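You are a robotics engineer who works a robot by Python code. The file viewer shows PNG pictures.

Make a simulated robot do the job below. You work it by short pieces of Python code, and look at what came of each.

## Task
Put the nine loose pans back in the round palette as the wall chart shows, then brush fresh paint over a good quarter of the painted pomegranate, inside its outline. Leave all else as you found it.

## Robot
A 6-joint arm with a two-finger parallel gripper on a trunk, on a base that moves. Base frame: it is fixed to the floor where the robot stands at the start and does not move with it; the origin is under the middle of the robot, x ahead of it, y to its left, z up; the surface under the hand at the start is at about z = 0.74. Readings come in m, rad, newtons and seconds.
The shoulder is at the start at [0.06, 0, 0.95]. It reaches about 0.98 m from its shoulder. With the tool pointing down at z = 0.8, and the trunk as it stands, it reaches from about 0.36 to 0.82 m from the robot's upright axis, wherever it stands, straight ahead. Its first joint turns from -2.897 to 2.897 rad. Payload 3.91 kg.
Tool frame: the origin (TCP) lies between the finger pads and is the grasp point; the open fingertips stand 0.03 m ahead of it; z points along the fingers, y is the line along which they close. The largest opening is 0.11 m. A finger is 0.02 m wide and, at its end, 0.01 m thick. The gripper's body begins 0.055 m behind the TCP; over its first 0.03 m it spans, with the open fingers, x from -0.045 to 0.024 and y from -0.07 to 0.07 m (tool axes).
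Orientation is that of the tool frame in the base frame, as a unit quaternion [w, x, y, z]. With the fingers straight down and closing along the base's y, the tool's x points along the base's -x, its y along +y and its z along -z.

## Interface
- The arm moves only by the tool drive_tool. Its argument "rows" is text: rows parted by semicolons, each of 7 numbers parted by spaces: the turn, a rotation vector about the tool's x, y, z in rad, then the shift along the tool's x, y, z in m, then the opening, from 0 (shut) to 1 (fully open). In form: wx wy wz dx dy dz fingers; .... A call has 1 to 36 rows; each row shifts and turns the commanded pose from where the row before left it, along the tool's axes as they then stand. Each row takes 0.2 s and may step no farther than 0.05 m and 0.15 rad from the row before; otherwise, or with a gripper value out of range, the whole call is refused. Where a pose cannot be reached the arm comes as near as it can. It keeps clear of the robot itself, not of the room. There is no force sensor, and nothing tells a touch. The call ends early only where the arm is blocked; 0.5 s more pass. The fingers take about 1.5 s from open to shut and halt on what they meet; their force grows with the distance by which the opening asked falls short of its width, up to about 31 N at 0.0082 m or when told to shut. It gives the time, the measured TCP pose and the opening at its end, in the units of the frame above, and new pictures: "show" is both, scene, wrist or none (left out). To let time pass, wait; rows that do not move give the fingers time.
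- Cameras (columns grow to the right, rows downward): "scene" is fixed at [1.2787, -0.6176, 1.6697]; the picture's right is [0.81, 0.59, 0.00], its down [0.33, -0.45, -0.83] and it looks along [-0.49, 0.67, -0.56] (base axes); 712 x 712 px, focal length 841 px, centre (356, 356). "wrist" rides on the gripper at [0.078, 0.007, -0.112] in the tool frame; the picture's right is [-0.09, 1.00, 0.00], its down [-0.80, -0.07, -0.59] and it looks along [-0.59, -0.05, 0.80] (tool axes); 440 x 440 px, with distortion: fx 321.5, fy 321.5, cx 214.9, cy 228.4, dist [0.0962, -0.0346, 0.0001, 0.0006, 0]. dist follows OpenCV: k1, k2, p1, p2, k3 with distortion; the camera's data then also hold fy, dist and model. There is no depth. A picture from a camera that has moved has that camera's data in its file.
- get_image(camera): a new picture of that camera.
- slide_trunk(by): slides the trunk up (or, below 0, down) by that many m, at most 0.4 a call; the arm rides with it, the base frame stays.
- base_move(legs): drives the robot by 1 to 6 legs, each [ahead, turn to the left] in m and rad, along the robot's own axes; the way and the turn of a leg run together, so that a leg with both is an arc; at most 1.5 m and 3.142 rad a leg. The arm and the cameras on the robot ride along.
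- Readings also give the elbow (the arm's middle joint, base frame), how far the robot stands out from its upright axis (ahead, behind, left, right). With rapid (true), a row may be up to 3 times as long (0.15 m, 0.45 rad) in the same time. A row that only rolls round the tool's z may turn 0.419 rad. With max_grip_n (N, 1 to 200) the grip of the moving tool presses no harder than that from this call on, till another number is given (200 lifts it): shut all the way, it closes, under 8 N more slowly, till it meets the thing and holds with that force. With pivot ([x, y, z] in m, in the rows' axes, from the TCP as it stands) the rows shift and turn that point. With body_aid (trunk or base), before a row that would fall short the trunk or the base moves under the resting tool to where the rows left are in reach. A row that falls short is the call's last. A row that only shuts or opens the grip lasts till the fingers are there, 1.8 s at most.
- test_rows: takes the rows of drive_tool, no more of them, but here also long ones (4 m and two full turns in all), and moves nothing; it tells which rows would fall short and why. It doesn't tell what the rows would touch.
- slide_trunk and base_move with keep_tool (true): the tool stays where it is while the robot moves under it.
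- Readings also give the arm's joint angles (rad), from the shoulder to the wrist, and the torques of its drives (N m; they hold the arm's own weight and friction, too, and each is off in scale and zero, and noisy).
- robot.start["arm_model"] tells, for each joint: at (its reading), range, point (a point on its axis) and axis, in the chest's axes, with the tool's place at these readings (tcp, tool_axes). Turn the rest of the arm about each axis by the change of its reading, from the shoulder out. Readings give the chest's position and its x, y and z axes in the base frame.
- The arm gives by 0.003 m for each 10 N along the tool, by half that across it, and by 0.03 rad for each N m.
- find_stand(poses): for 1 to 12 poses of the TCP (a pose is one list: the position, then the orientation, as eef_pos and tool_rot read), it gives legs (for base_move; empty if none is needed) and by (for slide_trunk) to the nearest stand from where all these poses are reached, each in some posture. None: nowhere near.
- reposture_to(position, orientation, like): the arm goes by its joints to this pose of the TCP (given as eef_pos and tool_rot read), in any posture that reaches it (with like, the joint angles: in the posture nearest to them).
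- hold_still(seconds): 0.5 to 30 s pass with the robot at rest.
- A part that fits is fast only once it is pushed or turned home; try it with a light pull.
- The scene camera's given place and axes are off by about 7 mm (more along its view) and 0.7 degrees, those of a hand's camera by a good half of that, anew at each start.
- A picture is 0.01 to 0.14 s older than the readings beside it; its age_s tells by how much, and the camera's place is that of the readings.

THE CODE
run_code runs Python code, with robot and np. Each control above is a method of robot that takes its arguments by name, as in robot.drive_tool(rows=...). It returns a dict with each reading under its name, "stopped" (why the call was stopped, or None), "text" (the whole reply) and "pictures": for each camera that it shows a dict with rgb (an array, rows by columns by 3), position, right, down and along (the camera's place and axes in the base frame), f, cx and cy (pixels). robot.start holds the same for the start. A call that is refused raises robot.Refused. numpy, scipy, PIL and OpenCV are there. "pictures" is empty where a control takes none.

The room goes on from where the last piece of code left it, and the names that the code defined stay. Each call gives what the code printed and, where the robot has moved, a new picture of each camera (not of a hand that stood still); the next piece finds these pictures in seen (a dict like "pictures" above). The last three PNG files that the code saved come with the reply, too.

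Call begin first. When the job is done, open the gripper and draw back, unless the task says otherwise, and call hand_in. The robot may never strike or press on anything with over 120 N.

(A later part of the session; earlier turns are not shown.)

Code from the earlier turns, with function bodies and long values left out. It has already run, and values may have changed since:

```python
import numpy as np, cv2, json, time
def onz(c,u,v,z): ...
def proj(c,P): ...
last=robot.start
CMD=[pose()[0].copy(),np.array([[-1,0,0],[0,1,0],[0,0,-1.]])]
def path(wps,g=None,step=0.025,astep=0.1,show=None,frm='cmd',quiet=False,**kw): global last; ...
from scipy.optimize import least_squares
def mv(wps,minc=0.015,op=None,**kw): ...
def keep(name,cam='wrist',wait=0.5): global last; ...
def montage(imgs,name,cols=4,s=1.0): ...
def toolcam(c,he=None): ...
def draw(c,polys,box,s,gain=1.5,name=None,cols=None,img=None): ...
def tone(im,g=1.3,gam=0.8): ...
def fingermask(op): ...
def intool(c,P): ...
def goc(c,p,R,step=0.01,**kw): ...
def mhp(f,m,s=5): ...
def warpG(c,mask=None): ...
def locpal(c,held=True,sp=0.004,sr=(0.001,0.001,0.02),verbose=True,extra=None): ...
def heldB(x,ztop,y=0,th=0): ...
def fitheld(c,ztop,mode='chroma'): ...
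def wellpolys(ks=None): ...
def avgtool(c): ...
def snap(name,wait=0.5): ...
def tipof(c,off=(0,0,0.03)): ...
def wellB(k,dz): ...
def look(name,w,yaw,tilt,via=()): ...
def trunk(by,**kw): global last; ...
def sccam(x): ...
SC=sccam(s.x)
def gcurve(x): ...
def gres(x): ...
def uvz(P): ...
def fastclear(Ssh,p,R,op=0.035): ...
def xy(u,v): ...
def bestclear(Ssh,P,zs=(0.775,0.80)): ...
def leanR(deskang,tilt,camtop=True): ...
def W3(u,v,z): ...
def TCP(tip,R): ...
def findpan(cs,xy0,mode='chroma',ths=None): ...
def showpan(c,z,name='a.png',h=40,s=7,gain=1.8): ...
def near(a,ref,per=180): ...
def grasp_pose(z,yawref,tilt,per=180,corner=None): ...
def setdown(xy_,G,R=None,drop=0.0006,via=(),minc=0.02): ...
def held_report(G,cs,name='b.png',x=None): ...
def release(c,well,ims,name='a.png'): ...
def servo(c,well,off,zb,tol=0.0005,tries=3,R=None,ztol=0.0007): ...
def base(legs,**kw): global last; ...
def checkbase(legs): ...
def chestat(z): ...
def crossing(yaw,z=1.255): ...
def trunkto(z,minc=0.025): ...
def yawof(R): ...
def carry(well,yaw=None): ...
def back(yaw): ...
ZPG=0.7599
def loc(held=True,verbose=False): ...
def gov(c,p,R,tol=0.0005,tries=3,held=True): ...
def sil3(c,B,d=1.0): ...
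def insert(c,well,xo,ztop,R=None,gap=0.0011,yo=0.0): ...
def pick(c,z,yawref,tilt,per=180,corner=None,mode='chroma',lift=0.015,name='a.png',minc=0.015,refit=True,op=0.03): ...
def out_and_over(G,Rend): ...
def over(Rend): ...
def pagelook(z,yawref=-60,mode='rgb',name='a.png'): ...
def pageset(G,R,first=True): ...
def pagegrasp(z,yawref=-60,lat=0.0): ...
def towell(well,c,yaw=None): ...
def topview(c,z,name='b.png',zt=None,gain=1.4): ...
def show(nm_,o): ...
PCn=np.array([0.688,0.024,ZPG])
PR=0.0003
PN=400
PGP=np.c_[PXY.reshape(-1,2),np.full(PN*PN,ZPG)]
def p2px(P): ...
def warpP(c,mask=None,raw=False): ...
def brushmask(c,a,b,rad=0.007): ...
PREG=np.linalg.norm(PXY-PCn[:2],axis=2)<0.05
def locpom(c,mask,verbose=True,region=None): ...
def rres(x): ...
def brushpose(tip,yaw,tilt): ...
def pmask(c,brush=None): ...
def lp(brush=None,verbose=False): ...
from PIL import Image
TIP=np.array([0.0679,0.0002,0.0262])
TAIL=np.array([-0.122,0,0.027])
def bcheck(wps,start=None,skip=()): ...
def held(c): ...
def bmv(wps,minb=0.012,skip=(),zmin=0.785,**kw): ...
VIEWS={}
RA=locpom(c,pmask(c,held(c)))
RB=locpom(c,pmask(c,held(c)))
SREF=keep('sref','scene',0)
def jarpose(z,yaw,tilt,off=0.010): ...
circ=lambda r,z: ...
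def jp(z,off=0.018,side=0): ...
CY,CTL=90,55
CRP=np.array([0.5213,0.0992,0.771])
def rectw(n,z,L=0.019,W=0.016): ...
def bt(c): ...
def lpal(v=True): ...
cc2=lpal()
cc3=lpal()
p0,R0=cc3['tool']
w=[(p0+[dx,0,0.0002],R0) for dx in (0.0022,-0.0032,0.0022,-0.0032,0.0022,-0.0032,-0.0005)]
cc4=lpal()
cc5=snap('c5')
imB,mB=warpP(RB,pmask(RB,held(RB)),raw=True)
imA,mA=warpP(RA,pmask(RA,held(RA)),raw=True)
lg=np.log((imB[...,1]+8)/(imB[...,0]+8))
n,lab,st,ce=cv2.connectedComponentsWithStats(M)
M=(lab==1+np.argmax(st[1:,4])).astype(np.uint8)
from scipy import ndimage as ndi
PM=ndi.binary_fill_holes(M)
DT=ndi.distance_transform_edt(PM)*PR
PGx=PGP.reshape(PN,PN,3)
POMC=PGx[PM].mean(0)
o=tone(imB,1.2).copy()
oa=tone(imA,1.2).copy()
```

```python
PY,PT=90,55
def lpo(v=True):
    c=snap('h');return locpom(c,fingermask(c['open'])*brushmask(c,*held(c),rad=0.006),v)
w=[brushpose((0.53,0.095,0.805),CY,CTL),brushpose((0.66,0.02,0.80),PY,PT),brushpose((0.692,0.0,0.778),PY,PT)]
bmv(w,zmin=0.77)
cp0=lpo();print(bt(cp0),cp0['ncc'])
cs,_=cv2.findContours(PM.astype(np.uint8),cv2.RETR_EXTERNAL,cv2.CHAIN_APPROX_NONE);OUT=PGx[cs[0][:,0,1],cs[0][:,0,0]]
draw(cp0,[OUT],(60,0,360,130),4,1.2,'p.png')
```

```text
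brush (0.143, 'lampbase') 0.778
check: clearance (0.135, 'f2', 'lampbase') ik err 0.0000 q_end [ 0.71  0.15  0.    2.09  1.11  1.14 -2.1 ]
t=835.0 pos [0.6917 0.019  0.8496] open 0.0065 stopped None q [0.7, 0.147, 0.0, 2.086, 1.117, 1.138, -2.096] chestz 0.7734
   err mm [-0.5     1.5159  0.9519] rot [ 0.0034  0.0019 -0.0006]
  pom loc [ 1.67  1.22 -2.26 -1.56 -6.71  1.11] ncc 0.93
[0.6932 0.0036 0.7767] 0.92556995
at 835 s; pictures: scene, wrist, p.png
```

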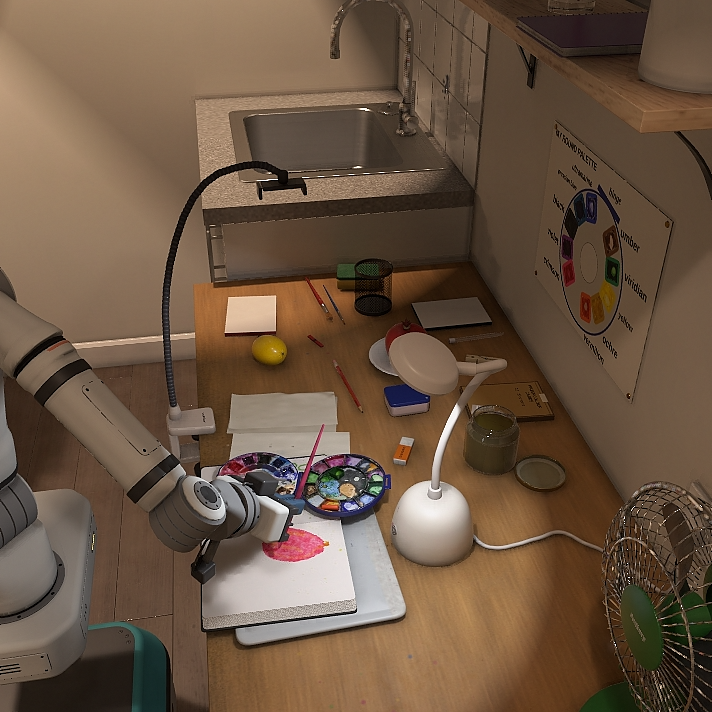

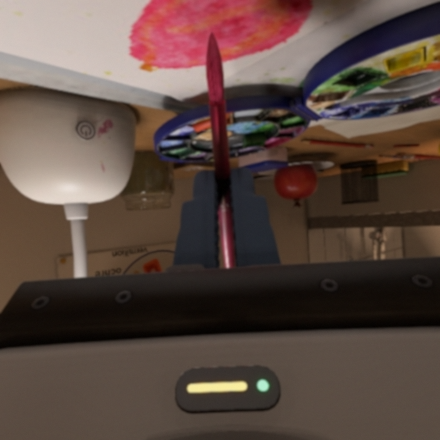

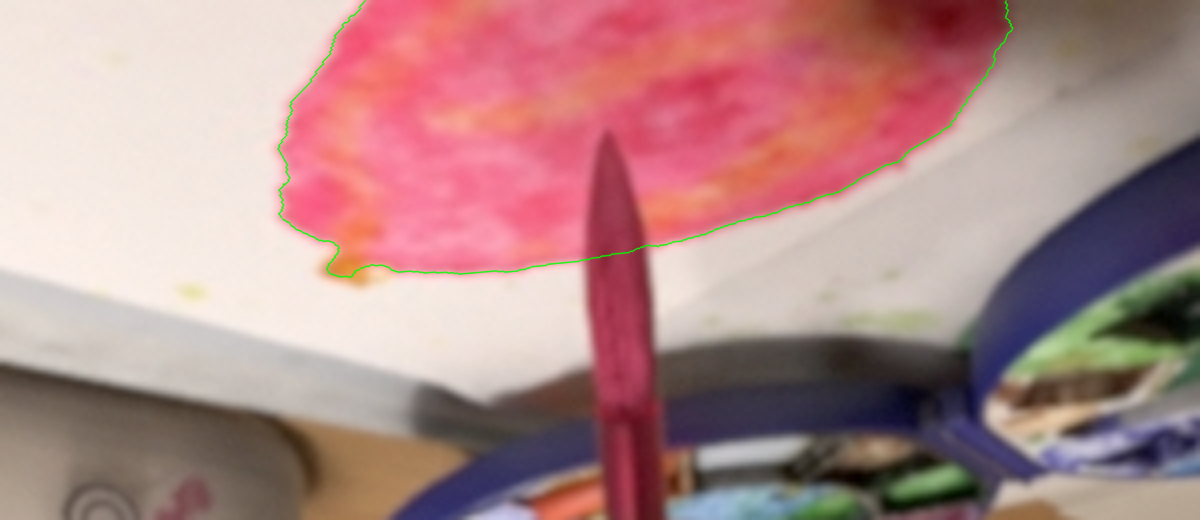

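```python
def bp(x,y,dz): return brushpose((x,y,ZPG+dz),PY,PT)
CMD[0],CMD[1]=cp0['tool']
path([bp(0.692,0.013,0.012),bp(0.692,0.014,0.004)],step=0.005)
cp1=lpo();print(bt(cp1)-[0,0,ZPG])
goc(cp1,*bp(0.692,0.015,-0.002),step=0.003)
cp2=lpo();print(bt(cp2)-[0,0,ZPG])
Image.fromarray(np.hstack([draw(x,[],(160,0,270,130),6,1.2) for x in (cp1,cp2)])).save('c.png')
```

```text
t=836.9 pos [0.6912 0.03   0.8365] open 0.0065 stopped None q [0.674, 0.164, 0.0, 2.098, 1.134, 1.108, -2.108] chestz 0.7734
   err mm [-1.     -1.4841  1.9519] rot [-0.0029  0.007  -0.0043]
  pom loc [ 0.88  0.27 -1.13 -1.23 -6.04 -0.36] ncc 0.91
[0.6917 0.0132 0.0044]
t=838.1 pos [0.6911 0.0321 0.8308] open 0.0065 stopped None q [0.67, 0.176, 0.0, 2.1, 1.138, 1.107, -2.124] chestz 0.7734
   err mm [-1.1    -0.3841  2.2519] rot [-0.0016  0.0056  0.0077]
  pom loc [ 1.36  0.14 -1.01 -1.78 -5.69 -1.57] ncc 0.91
[ 0.6922  0.0147 -0.0004]
at 839 s; pictures: scene, wrist, c.png
```

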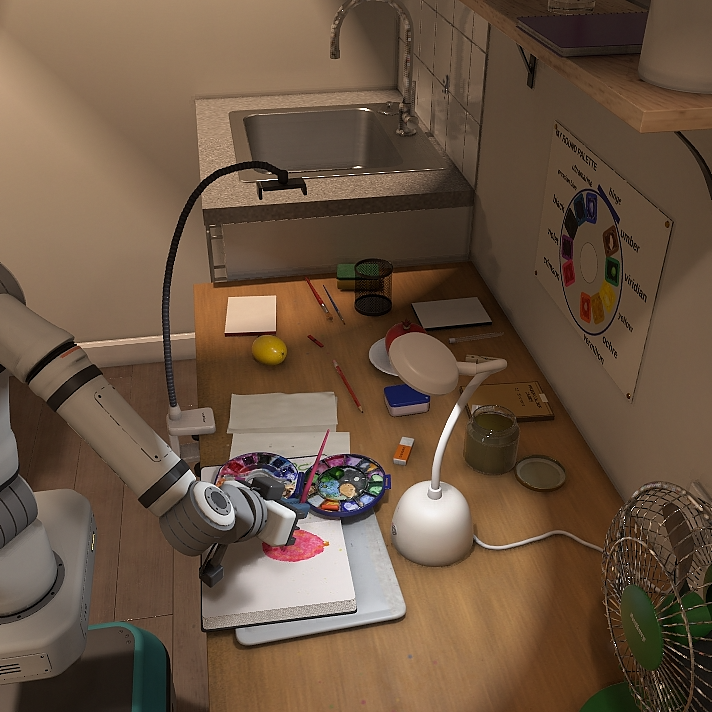

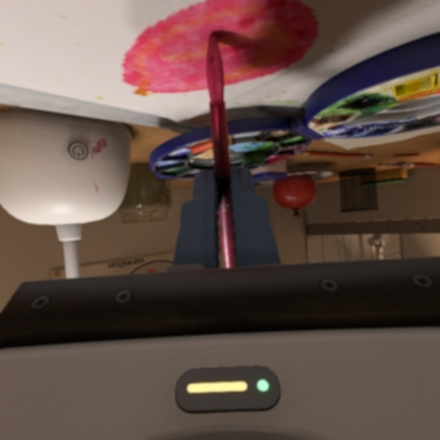

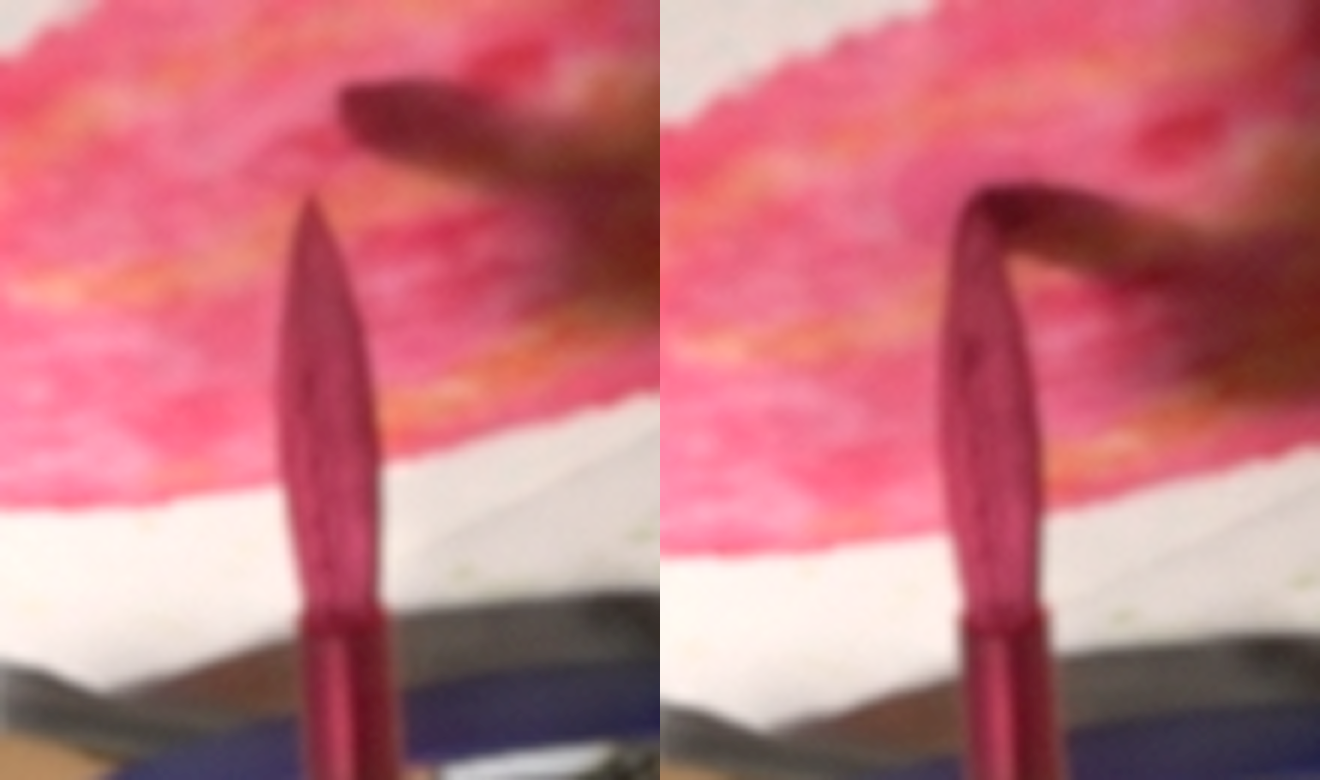

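```python
CMD[0],CMD[1]=cp2['tool']
path([bp(0.692,0.017,-0.001),bp(0.692,0.045,-0.001)],step=0.004)
cp3=lpo();print(bt(cp3)-[0,0,ZPG])
goc(cp3,*bp(0.692,0.045,0.03),step=0.008)
def viewB():
    bmv([VIEWS['B']],zmin=0.778,quiet=True)
    mv([VIEWS['B']],quiet=True)
    c=snap('vB');return locpom(c,pmask(c,held(c)))
def cover(c,ref=RB,name='cov.png'):
    im,m=warpP(c,pmask(c,held(c)),raw=True);im0,m0=warpP(ref,pmask(ref,held(ref)),raw=True)
    L=np.log(np.clip(cv2.GaussianBlur(im,(0,0),1.5),0,None)+6)-np.log(np.clip(cv2.GaussianBlur(im0,(0,0),1.5),0,None)+6)
    bg=(ndi.distance_transform_edt(~PM)>15)&(ndi.distance_transform_edt(~PM)<40)&m&m0
    L=L-np.median(L[bg],0)
    D=np.clip(128+L*400,0,255).astype(np.uint8).copy();D[~(m&m0)]=0
    cs,_=cv2.findContours(PM.astype(np.uint8),cv2.RETR_EXTERNAL,cv2.CHAIN_APPROX_NONE);cv2.drawContours(D,cs,-1,(0,0,0),1)
    montage([tone(im0,1.15),tone(im,1.15),D],name,3,1.3)
    return L,m&m0
v1=viewB();L1,mm1=cover(v1)
Image.fromarray(draw(cp3,[],(110,0,330,130),5,1.2)).save('c.png')
```

```text
t=840.7 pos [0.6906 0.0607 0.8295] open 0.0065 stopped None q [0.602, 0.187, 0.0, 2.096, 1.19, 1.052, -2.114] chestz 0.7734
   err mm [-1.6    -1.7841 -0.0481] rot [ 0.0066  0.0051 -0.0005]
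  pom loc [ 1.87  0.99 -1.91  0.01 -5.25  9.29] ncc 0.87
[ 0.6919  0.0459 -0.0032]
t=842.6 pos [0.6908 0.063  0.8618] open 0.0065 stopped None q [0.599, 0.138, 0.0, 2.047, 1.133, 1.082, -2.004] chestz 0.7734
   err mm [-1.4     0.5159  1.2519] rot [-0.0036  0.0039 -0.0044]
brush (0.1259, 'lampbase') 0.7862
  pom loc [ 1.29 -0.59 -2.21  1.02 -4.36  0.51] ncc 0.96
at 846 s; pictures: scene, wrist, cov.png, c.png
```

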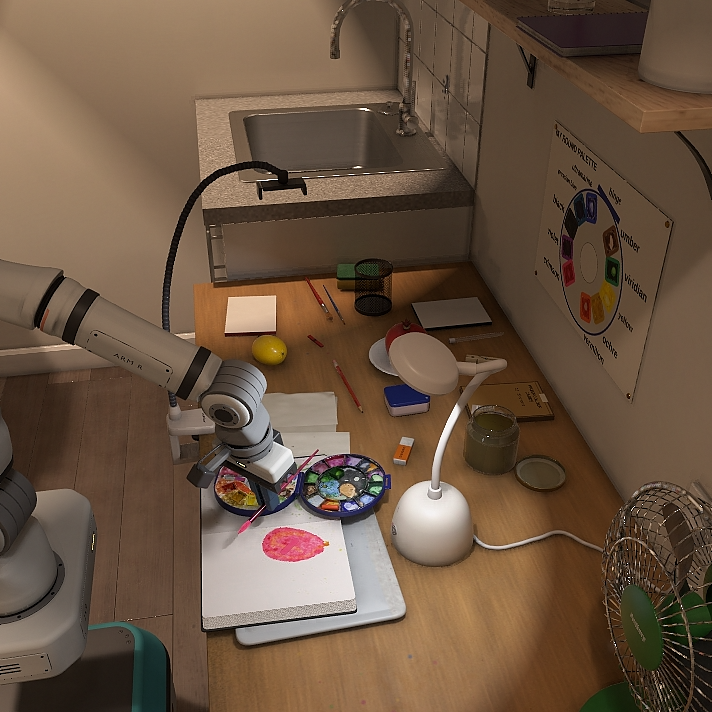

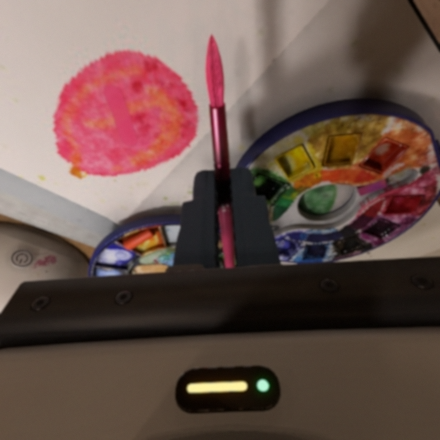

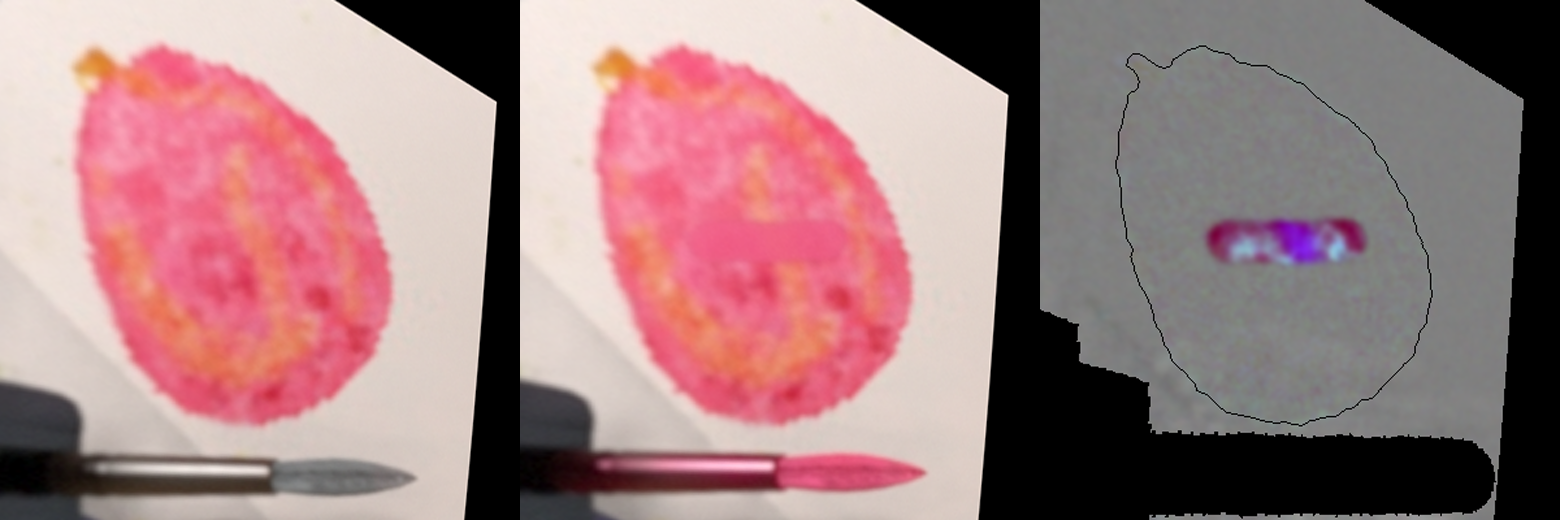

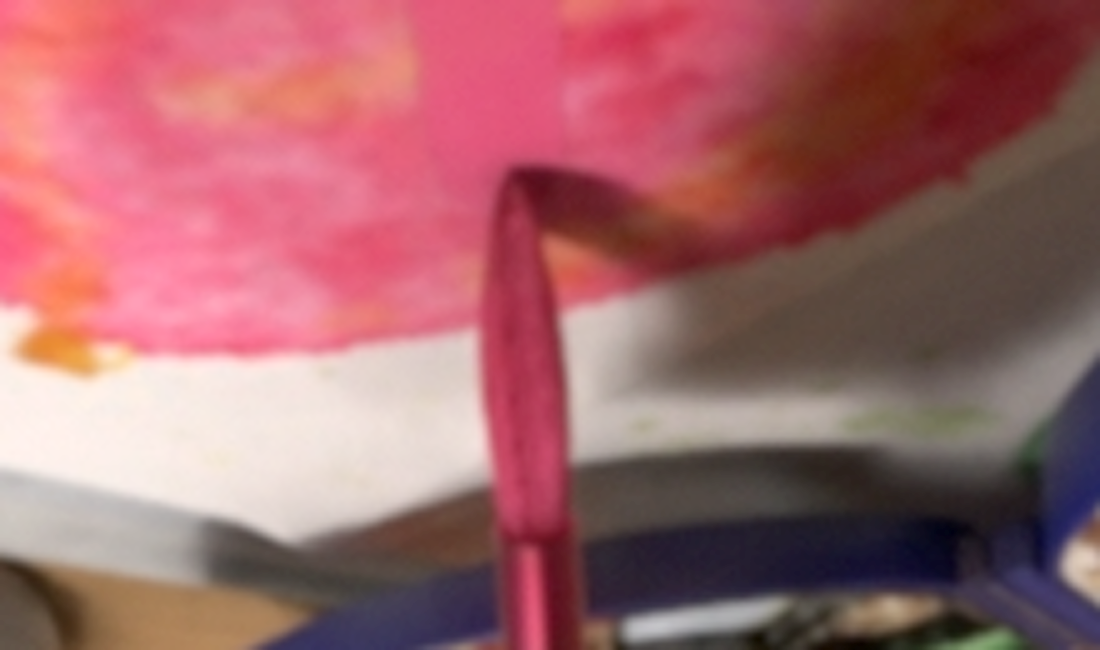

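```python
def yr(x,d=0.013):
    r=int(round(p2px([x,0])[0,1]));ys=PGx[r][DT[r]>d][:,1];return ys.min(),ys.max()
for x in np.arange(0.671,0.714,0.007): print(round(x,3),np.round(yr(x),4))
REGO=PREG&~(DT>0.005)
def lpo(v=True):
    c=snap('h');return locpom(c,fingermask(c['open'])*brushmask(c,*held(c),rad=0.006),v,region=REGO)
def stroke(x,y0=None,y1=None,dz=-0.0015):
    a,b=yr(x);y0=a+0.001 if y0 is None else y0;y1=b+0.002 if y1 is None else y1
    path([bp(x,y0,0.007)],step=0.008,quiet=True)
    c=lpo(False);e=bt(c)-np.array([x,y0,ZPG+0.007]);print('x',x,'hover err',np.round(e*1000,1),'ncc %.2f'%c['ncc'],np.round(c['dx'][:3]*1000,1))
    assert np.abs(e).max()<0.004 and c['ncc']>0.8
    CMD[0],CMD[1]=c['tool']
    path([bp(x,y0,0.002),bp(x,y0+0.001,dz),bp(x,y0+0.002,dz),bp(x,y1,dz),bp(x,y1,dz),bp(x,y1,0.008)],step=0.004,quiet=True)
bmv([bp(0.69,0.015,0.035),bp(0.699,0.015,0.012)],zmin=0.768)
c=lpo();CMD[0],CMD[1]=c['tool'];print(bt(c))
for x in (0.699,0.706,0.713): stroke(x)
path([bp(0.70,0.04,0.035)],step=0.01)
def viewB():
    bmv([VIEWS['B']],zmin=0.778,quiet=True)
    mv([VIEWS['B']],quiet=True)
    c=snap('vB');return locpom(c,pmask(c,held(c)),region=REGO)
v2=viewB();L2,mm2=cover(v2)
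```

```text
0.671 [0.011  0.0412]
0.678 [0.0074 0.0451]
0.685 [0.0074 0.0478]
0.692 [0.0098 0.0496]
0.699 [0.013  0.0518]
0.706 [0.0176 0.0523]
0.713 [0.025 0.053]
brush (0.1268, 'lampbase') 0.7719
check: clearance (0.1182, 'f2', 'lampbase') ik err 0.0000 q_end [ 0.67  0.17  0.    2.07  1.13  1.12 -2.1 ]
t=847.9 pos [0.7006 0.0322 0.841 ] open 0.0065 stopped None q [0.674, 0.178, 0.0, 2.066, 1.131, 1.117, -2.1] chestz 0.7734
   err mm [ 1.4    -0.2841 -1.5481] rot [-0.0004  0.0006  0.0019]
  pom loc [ 1.29  0.13 -1.69  0.53 -4.93  8.56] ncc 0.94
[0.701  0.0157 0.7686]
x 0.699 hover err [ 0.2 -0.8 -0.2] ncc 0.94 [ 1.1  0.6 -1.4]
x 0.706 hover err [-0.3  0.1  1. ] ncc 0.94 [ 1.9  0.7 -2. ]
x 0.713 hover err [ 1.2  1.4 -0. ] ncc 0.95 [ 1.1  0.9 -1.5]
t=865.2 pos [0.6995 0.0559 0.8669] open 0.0065 stopped None q [0.616, 0.148, 0.0, 2.025, 1.126, 1.098, -1.988] chestz 0.7734
   err mm [-0.7    -1.5841  1.3519] rot [-0.001   0.0142 -0.015 ]
brush (0.1252, 'lampbase') 0.7881
  pom loc [ 1.24 -0.24 -1.93  1.49 -4.43  4.36] ncc 0.98
at 868 s; pictures: scene, wrist, cov.png
```

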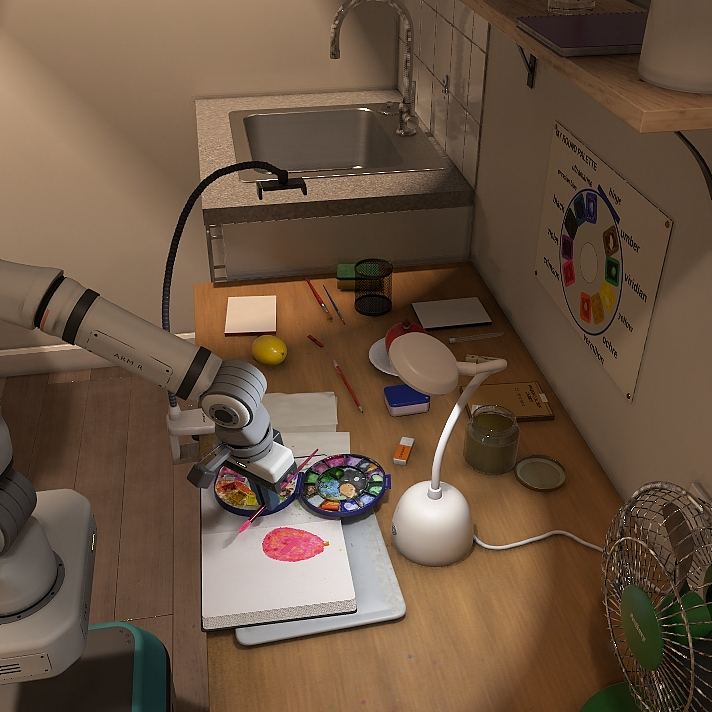

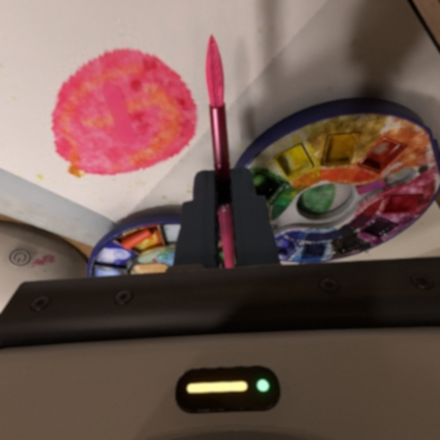

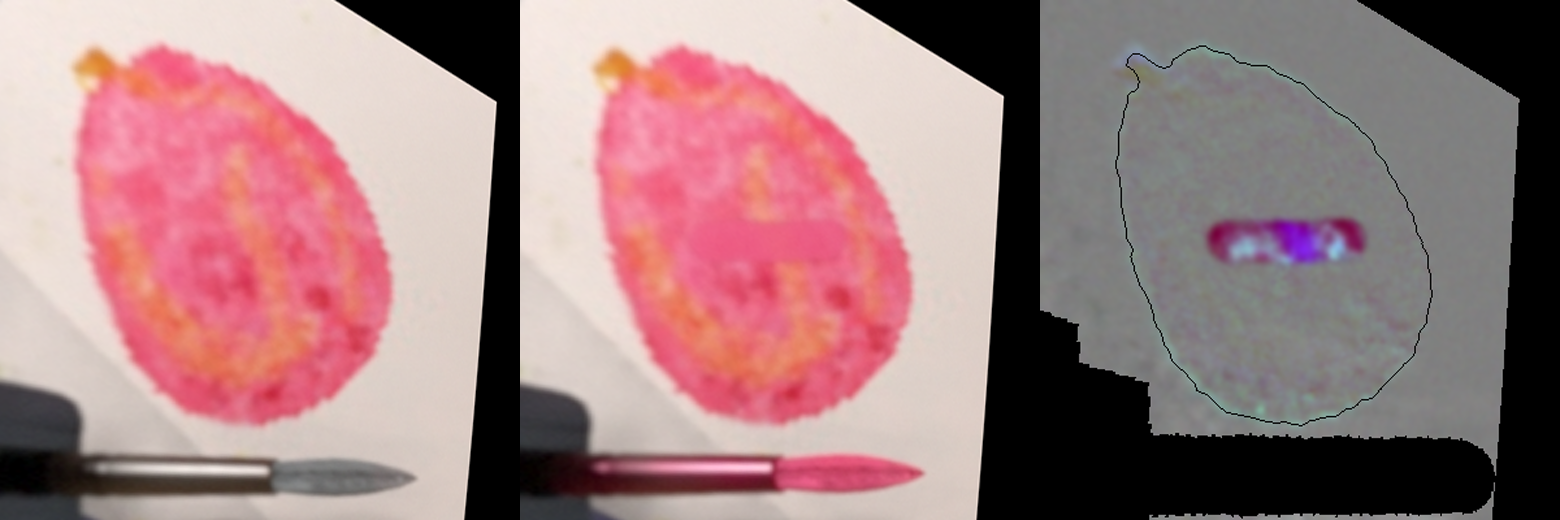

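```python
s=keep('s2','scene',0);S=dict(SC);S['rgb']=s['rgb'];S0=dict(SC);S0['rgb']=SREF['rgb']
def axl(c): p,R=c['tool'];return np.array([p+R@TIP,p+R@TAIL])
Image.fromarray(np.hstack([draw(S0,[axl(RB)],(220,430,340,550),6,1.1),draw(S,[axl(v2)],(220,430,340,550),6,1.1)])).save('s.png')
Image.fromarray(np.hstack([draw(x,[],(185,15,255,275),4,1.3) for x in (RB,cc5,cp2,cp3,v1,v2)])).save('c.png')
print(last['opening'])
```

```text
0.0065
at 868 s; pictures: s.png, c.png
```

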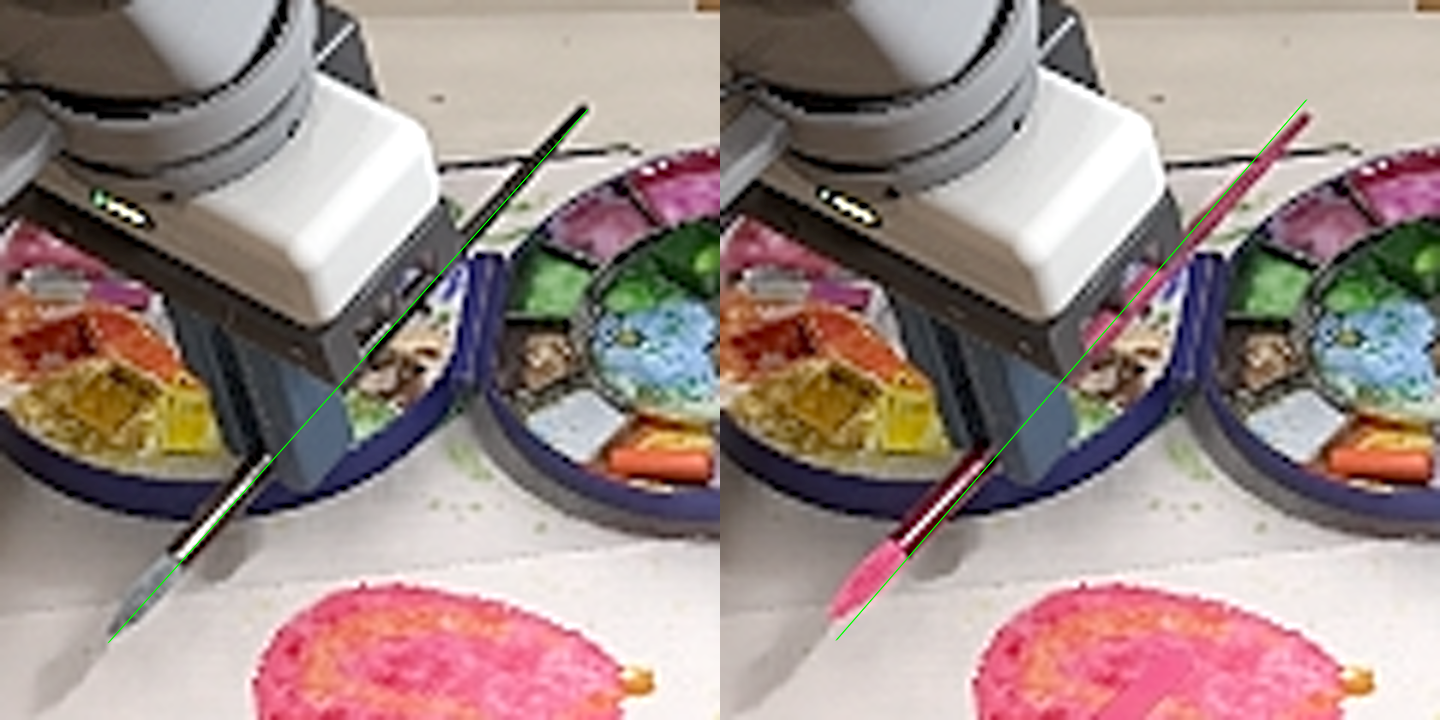

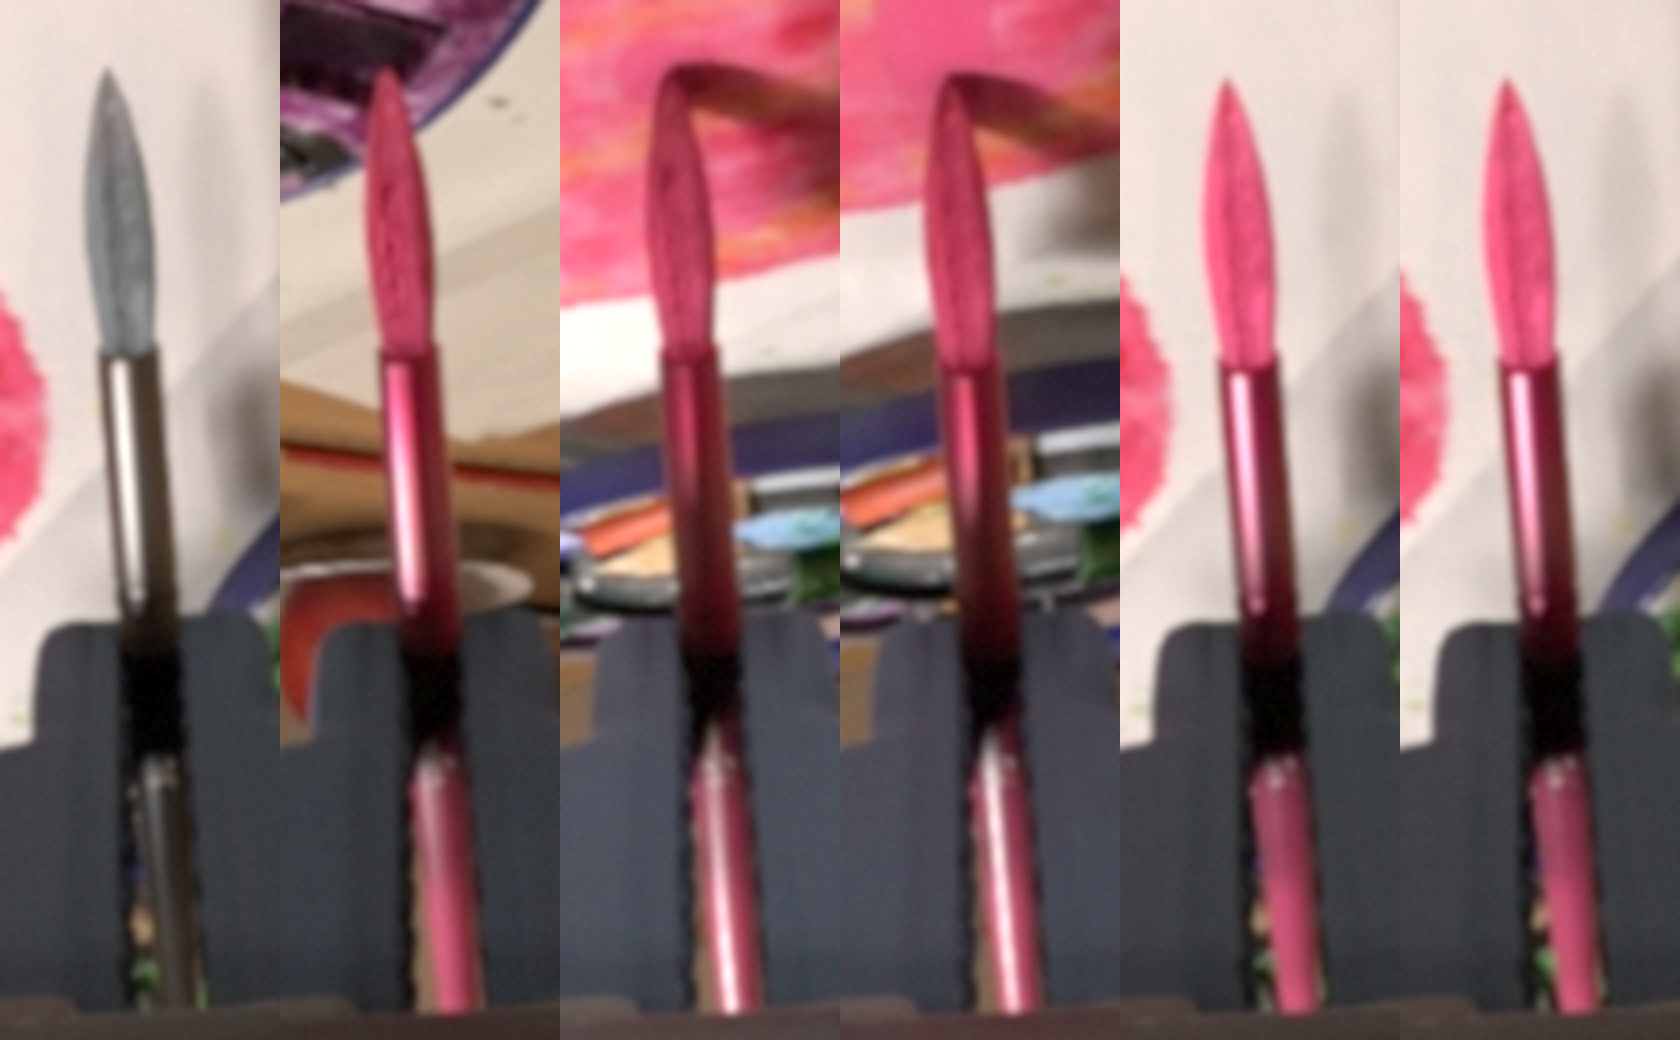

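```python
for c_ in (cp3,locpom(cp3,fingermask(0.0065)*brushmask(cp3,*held(cp3),rad=0.006),region=REGO)):
    P=onz(c_,211.6,34.8,ZPG);print(P,intool(c_,P))
P=onz(cp2,211.4,32.8,ZPG);print('first touch',P,intool(cp2,P))
tc=toolcam(v2)
def fitb(obs_w,obs_s,c,S):
    p,R=c['tool'];tc=toolcam(c)
    def pts(x):
        d=np.array([np.cos(x[2]),0,-np.sin(x[2])]);t=np.array([x[0],0.0001,x[1]]);return np.array([t,t-0.0258*d,t-0.19*d])
    def f(x):
        P=pts(x);return np.r_[(proj(tc,P[:2])-obs_w)[:,1]*3,(proj(S,p+P@R.T)-obs_s).ravel()]
    r=least_squares(f,[0.068,0.026,0],x_scale=[1e-3,1e-3,1e-2]);return r.x,np.round(r.fun,2),pts(r.x)
z=lambda L:(np.array(L)+0.5)/6-0.5+[220,430]
print(fitb(np.array([(211.3,32.5),(217.2,103.5)]),z([(109,634),(181,558),(587,105)]),RB,S0))
print(fitb(np.array([(211.5,34.8),(217.2,106.5)]),z([(107,619),(179,545),(589,115)]),v2,S))
```

```text
pom loc [ 2.23  0.57 -1.89  2.24 -4.87 18.59] ncc 0.92
[0.6918 0.0414 0.7599] [0.0678 0.0003 0.0207]
[0.692  0.0411 0.7599] [0.0678 0.0003 0.0208]
first touch [0.6922 0.0142 0.7599] [0.0679 0.0002 0.0256]
(array([0.068 , 0.0258, 0.002 ]), array([-0.25,  0.55, -0.22,  1.26, -0.58,  0.93, -0.08,  0.3 ]), array([[ 0.068 ,  0.0001,  0.0258],
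       [ 0.0422,  0.0001,  0.0258],
       [-0.122 ,  0.0001,  0.0262]]))
(array([0.068 , 0.0193, 0.0759]), array([-0.35,  0.56,  0.44,  0.75,  0.15,  0.7 , -0.1 ,  0.38]), array([[ 0.068 ,  0.0001,  0.0193],
       [ 0.0423,  0.0001,  0.0213],
       [-0.1214,  0.0001,  0.0337]]))
at 868 s; pictures: none, as the robot has not moved
```

```python
TIP=np.array([0.0678,0.0003,0.0207]);TAIL=np.array([-0.1214,0,0.0345]);PT=60
def xr(y,d=0.016):
    k=int(round(p2px([0,y])[0,0]));xs=PGx[:,k][DT[:,k]>d][:,0];return xs.min(),xs.max()
for y in (0.016,0.023,0.030,0.037,0.044): print(y,np.round(xr(y),4))
def sstroke(y,dz=-0.0011,rev=False,dend=0.0):
    a,b=xr(y)
    if rev: a,b=b,a
    path([bp(a,y,0.005)],step=0.008,quiet=True)
    c=lpo(False);e=bt(c)-np.array([a,y,ZPG+0.005]);print('y',y,'hover err',np.round(e*1000,1),'ncc %.2f'%c['ncc'],np.round(c['dx'][:3]*1000,1))
    assert np.abs(e).max()<0.004 and c['ncc']>0.8
    CMD[0],CMD[1]=c['tool']
    path([bp(a,y,0.002),bp(a,y,dz)],step=0.002,quiet=True)
    c1=lpo(False);print('  start',np.round((bt(c1)-[0,0,ZPG])*1000,1),last['joint torques'])
    path([bp(b,y,dz+dend)],step=0.004,quiet=True)
    c2=lpo(False);print('  end',np.round((bt(c2)-[0,0,ZPG])*1000,1),last['joint torques'])
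    path([bp(b,y,0.006)],step=0.004,quiet=True)
    return c1,c2
bmv([bp(0.68,0.02,0.035),bp(0.675,0.023,0.012)],zmin=0.768)
c=lpo();CMD[0],CMD[1]=c['tool'];print(bt(c),last['joint torques'])
s1=sstroke(0.023)
Image.fromarray(np.hstack([draw(x,[],(130,0,300,130),5,1.2) for x in s1])).save('c.png')
```

```text
0.016 [0.6704 0.6983]
0.023 [0.6668 0.708 ]
0.03 [0.6668 0.713 ]
0.037 [0.6708 0.7172]
0.044 [0.6842 0.7187]
brush (0.1388, 'lampbase') 0.7719
check: clearance (0.1301, 'f2', 'lampbase') ik err 0.0000 q_end [ 0.67  0.15  0.    2.16  1.24  1.14 -2.2 ]
t=870.9 pos [0.6757 0.0386 0.8409] open 0.0065 stopped None q [0.674, 0.141, 0.0, 2.164, 1.243, 1.136, -2.19] chestz 0.7734
   err mm [ 0.4    -0.3733 -0.0665] rot [-0.0003  0.0048 -0.0054]
  pom loc [ 1.48 -0.14 -1.61  2.59 -5.91 15.2 ] ncc 0.93
[0.6761 0.0226 0.7703] [-0.08, -16.14, 0.89, -6.69, 0.95, 0.49, 0.02]
y 0.023 hover err [ 0.4  0.  -0.2] ncc 0.92 [ 1.1 -0.  -1.7]
  start [666.4  23.6   0.1] [0.02, -14.1, 0.46, -5.4, 0.65, 0.42, 0.03]
  end [703.2  32.4  -3.5] [0.24, -17.97, 0.99, -5.63, 1.0, 0.46, -0.01]
at 878 s; pictures: scene, wrist, c.png
```

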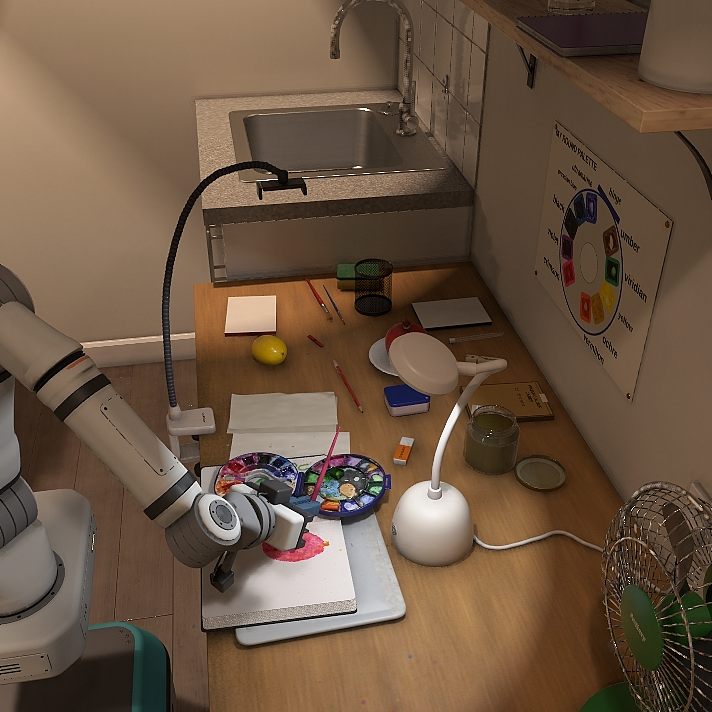

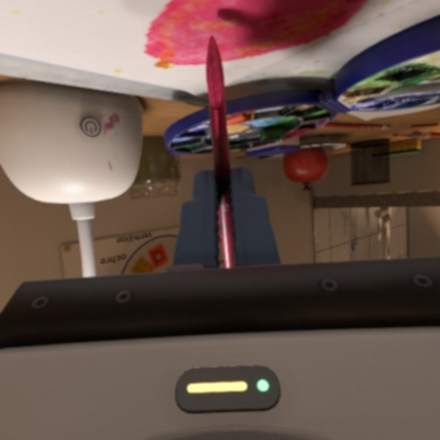

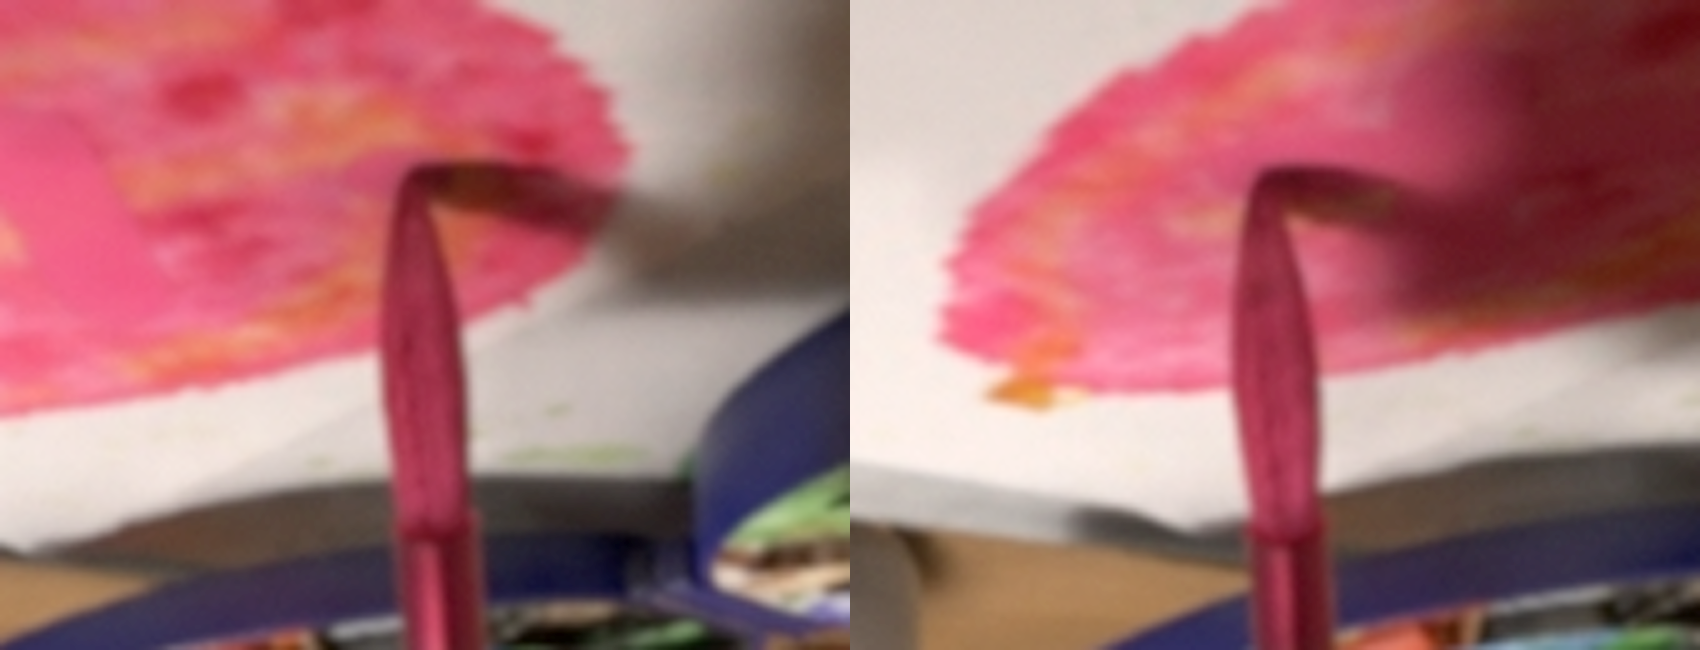

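```python
for c_ in s1: print(c_['ncc'],np.round(c_['dx']*1000,1))
OFF=np.array([0.0013,0.0003,-0.0017])
path([bp(0.70,0.025,0.035)],step=0.01,quiet=True)
v3=viewB();L3,mm3=cover(v3)
Image.fromarray(np.hstack([draw(x,[],(185,15,255,175),6,1.3) for x in (RB,v2,v3)])).save('c.png')
```

```text
0.9281008 [ 1.7  0.7 -2.4  1.1 -4.9  0.4]
0.62576556 [-2.6  9.6 -5.4 -0.8 -3.1  6.1]
brush (0.1344, 'lampbase') 0.7901
  pom loc [ 0.81  0.42 -1.29  1.29 -4.39  2.24] ncc 0.98
at 882 s; pictures: scene, wrist, cov.png, c.png
```

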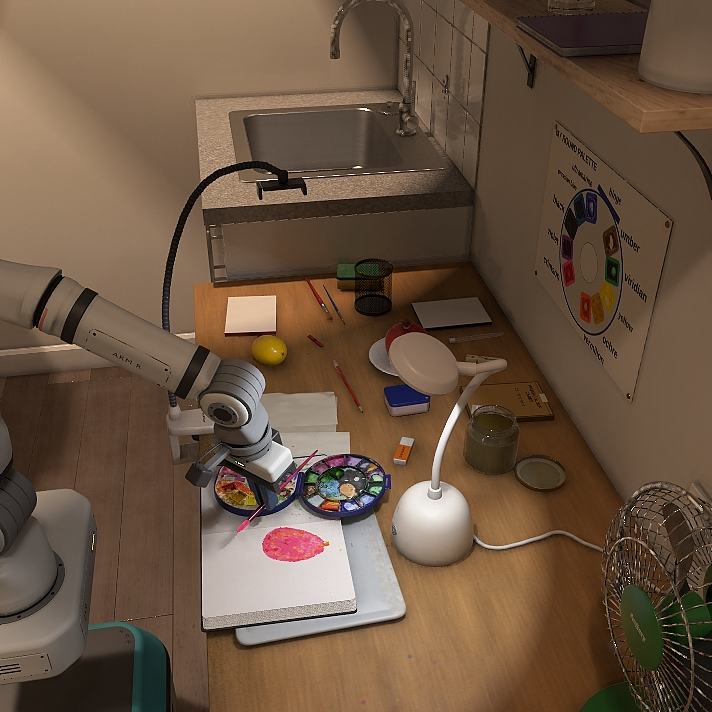

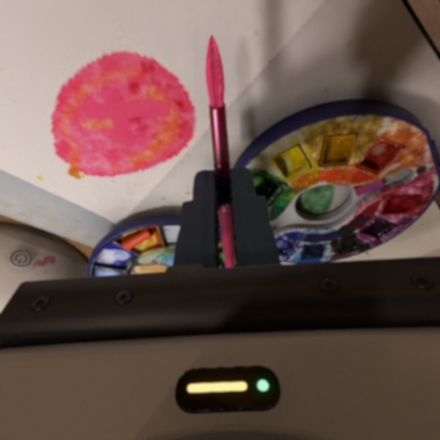

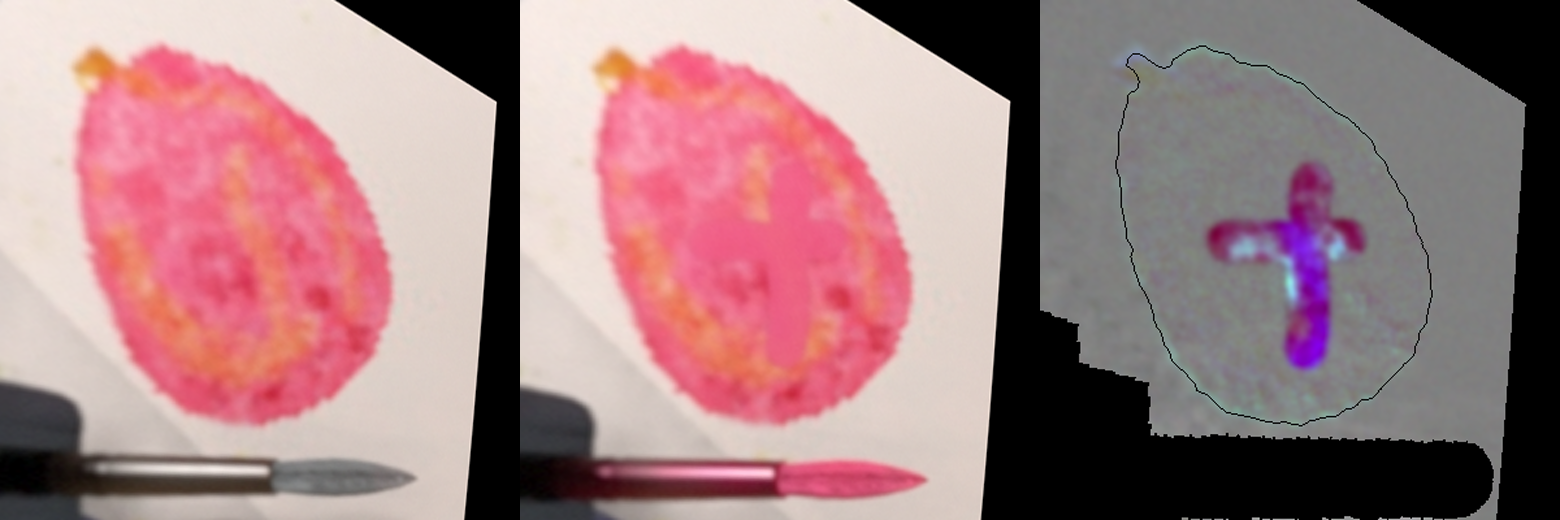

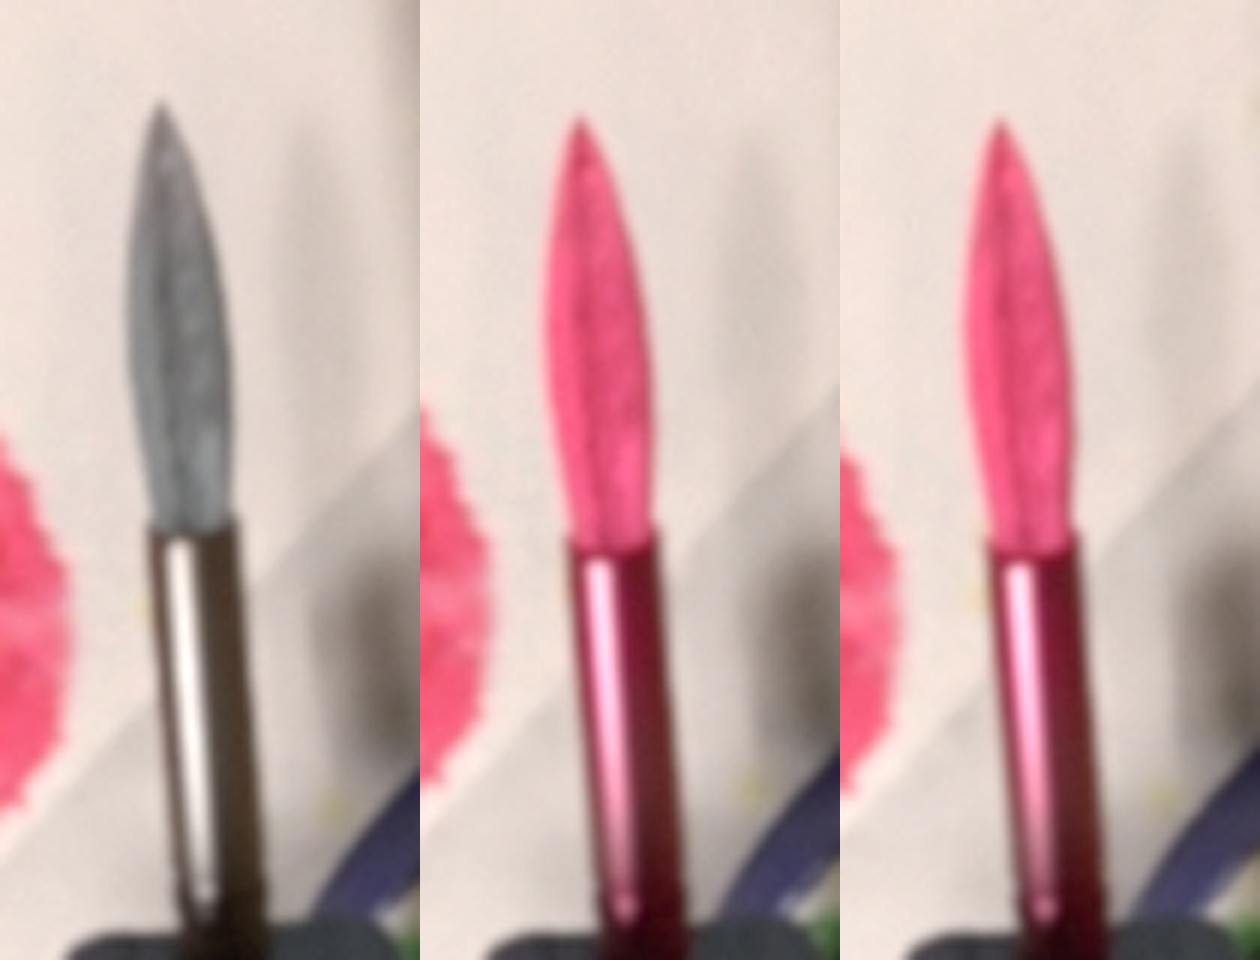

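```python
TIP=np.array([0.0677,0.0003,0.0198])
def sstroke(y,dz=-0.0011,dend=0.0,ab=None):
    a,b=xr(y) if ab is None else ab
    path([bp(a,y,0.005)],step=0.008,quiet=True)
    c=lpo(False);e=bt(c)-np.array([a,y,ZPG+0.005]);print('y',y,'hover err',np.round(e*1000,1),'ncc %.2f'%c['ncc'],np.round(c['dx'][:3]*1000,1))
    assert np.abs(e).max()<0.004 and c['ncc']>0.8 and np.abs(c['dx'][:3]-OFF).max()<0.002
    CMD[0],CMD[1]=c['tool']
    path([bp(a,y,0.002),bp(a,y,dz)],step=0.002,quiet=True)
    c1=snap('h');print('  start',np.round((bt(c1)+OFF-[0,0,ZPG])*1000,1))
    path([bp(b,y,dz+dend)],step=0.004,quiet=True)
    c2=snap('h');print('  end',np.round((bt(c2)+OFF-[0,0,ZPG])*1000,1))
    path([bp(b,y,0.006)],step=0.004,quiet=True)
    return c1,c2
bmv([bp(0.68,0.025,0.035),bp(0.672,0.030,0.012)],zmin=0.768)
c=lpo();CMD[0],CMD[1]=c['tool'];print(bt(c));assert c['ncc']>0.8
s2=sstroke(0.030);s3=sstroke(0.037,dz=-0.0013)
path([bp(0.70,0.03,0.035)],step=0.01,quiet=True)
v4=viewB();L4,mm4=cover(v4)
Image.fromarray(np.hstack([draw(x,[],(160,0,270,130),3,1.2) for x in s2+s3])).save('c.png')
```

```text
brush (0.1396, 'lampbase') 0.7719
check: clearance (0.1277, 'f2', 'lampbase') ik err 0.0000 q_end [ 0.65  0.14  0.    2.17  1.25  1.12 -2.2 ]
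t=884.8 pos [0.6726 0.0466 0.8397] open 0.0065 stopped None q [0.654, 0.147, 0.0, 2.164, 1.257, 1.133, -2.199] chestz 0.7734
   err mm [ 0.3    -0.1027 -0.7299] rot [0.0104 0.0035 0.0053]
  pom loc [ 2.27  0.52 -1.14  3.46 -5.21 18.51] ncc 0.93
[0.6741 0.0308 0.7701]
y 0.03 hover err [-0.9  0.9  0.1] ncc 0.93 [ 0.6  1.2 -1.8]
  start [666.8  29.2  -0.4]
  end [713.3  29.5  -1.1]
y 0.037 hover err [ 0.5 -0.7 -0.2] ncc 0.91 [ 1.4  1.6 -0.8]
  start [670.1  35.4  -0.7]
  end [718.8  35.5  -0.7]
brush (0.1302, 'lampbase') 0.7914
  pom loc [ 1.51 -0.01 -2.25  1.2  -4.6   2.73] ncc 0.98
at 904 s; pictures: scene, wrist, cov.png, c.png
```

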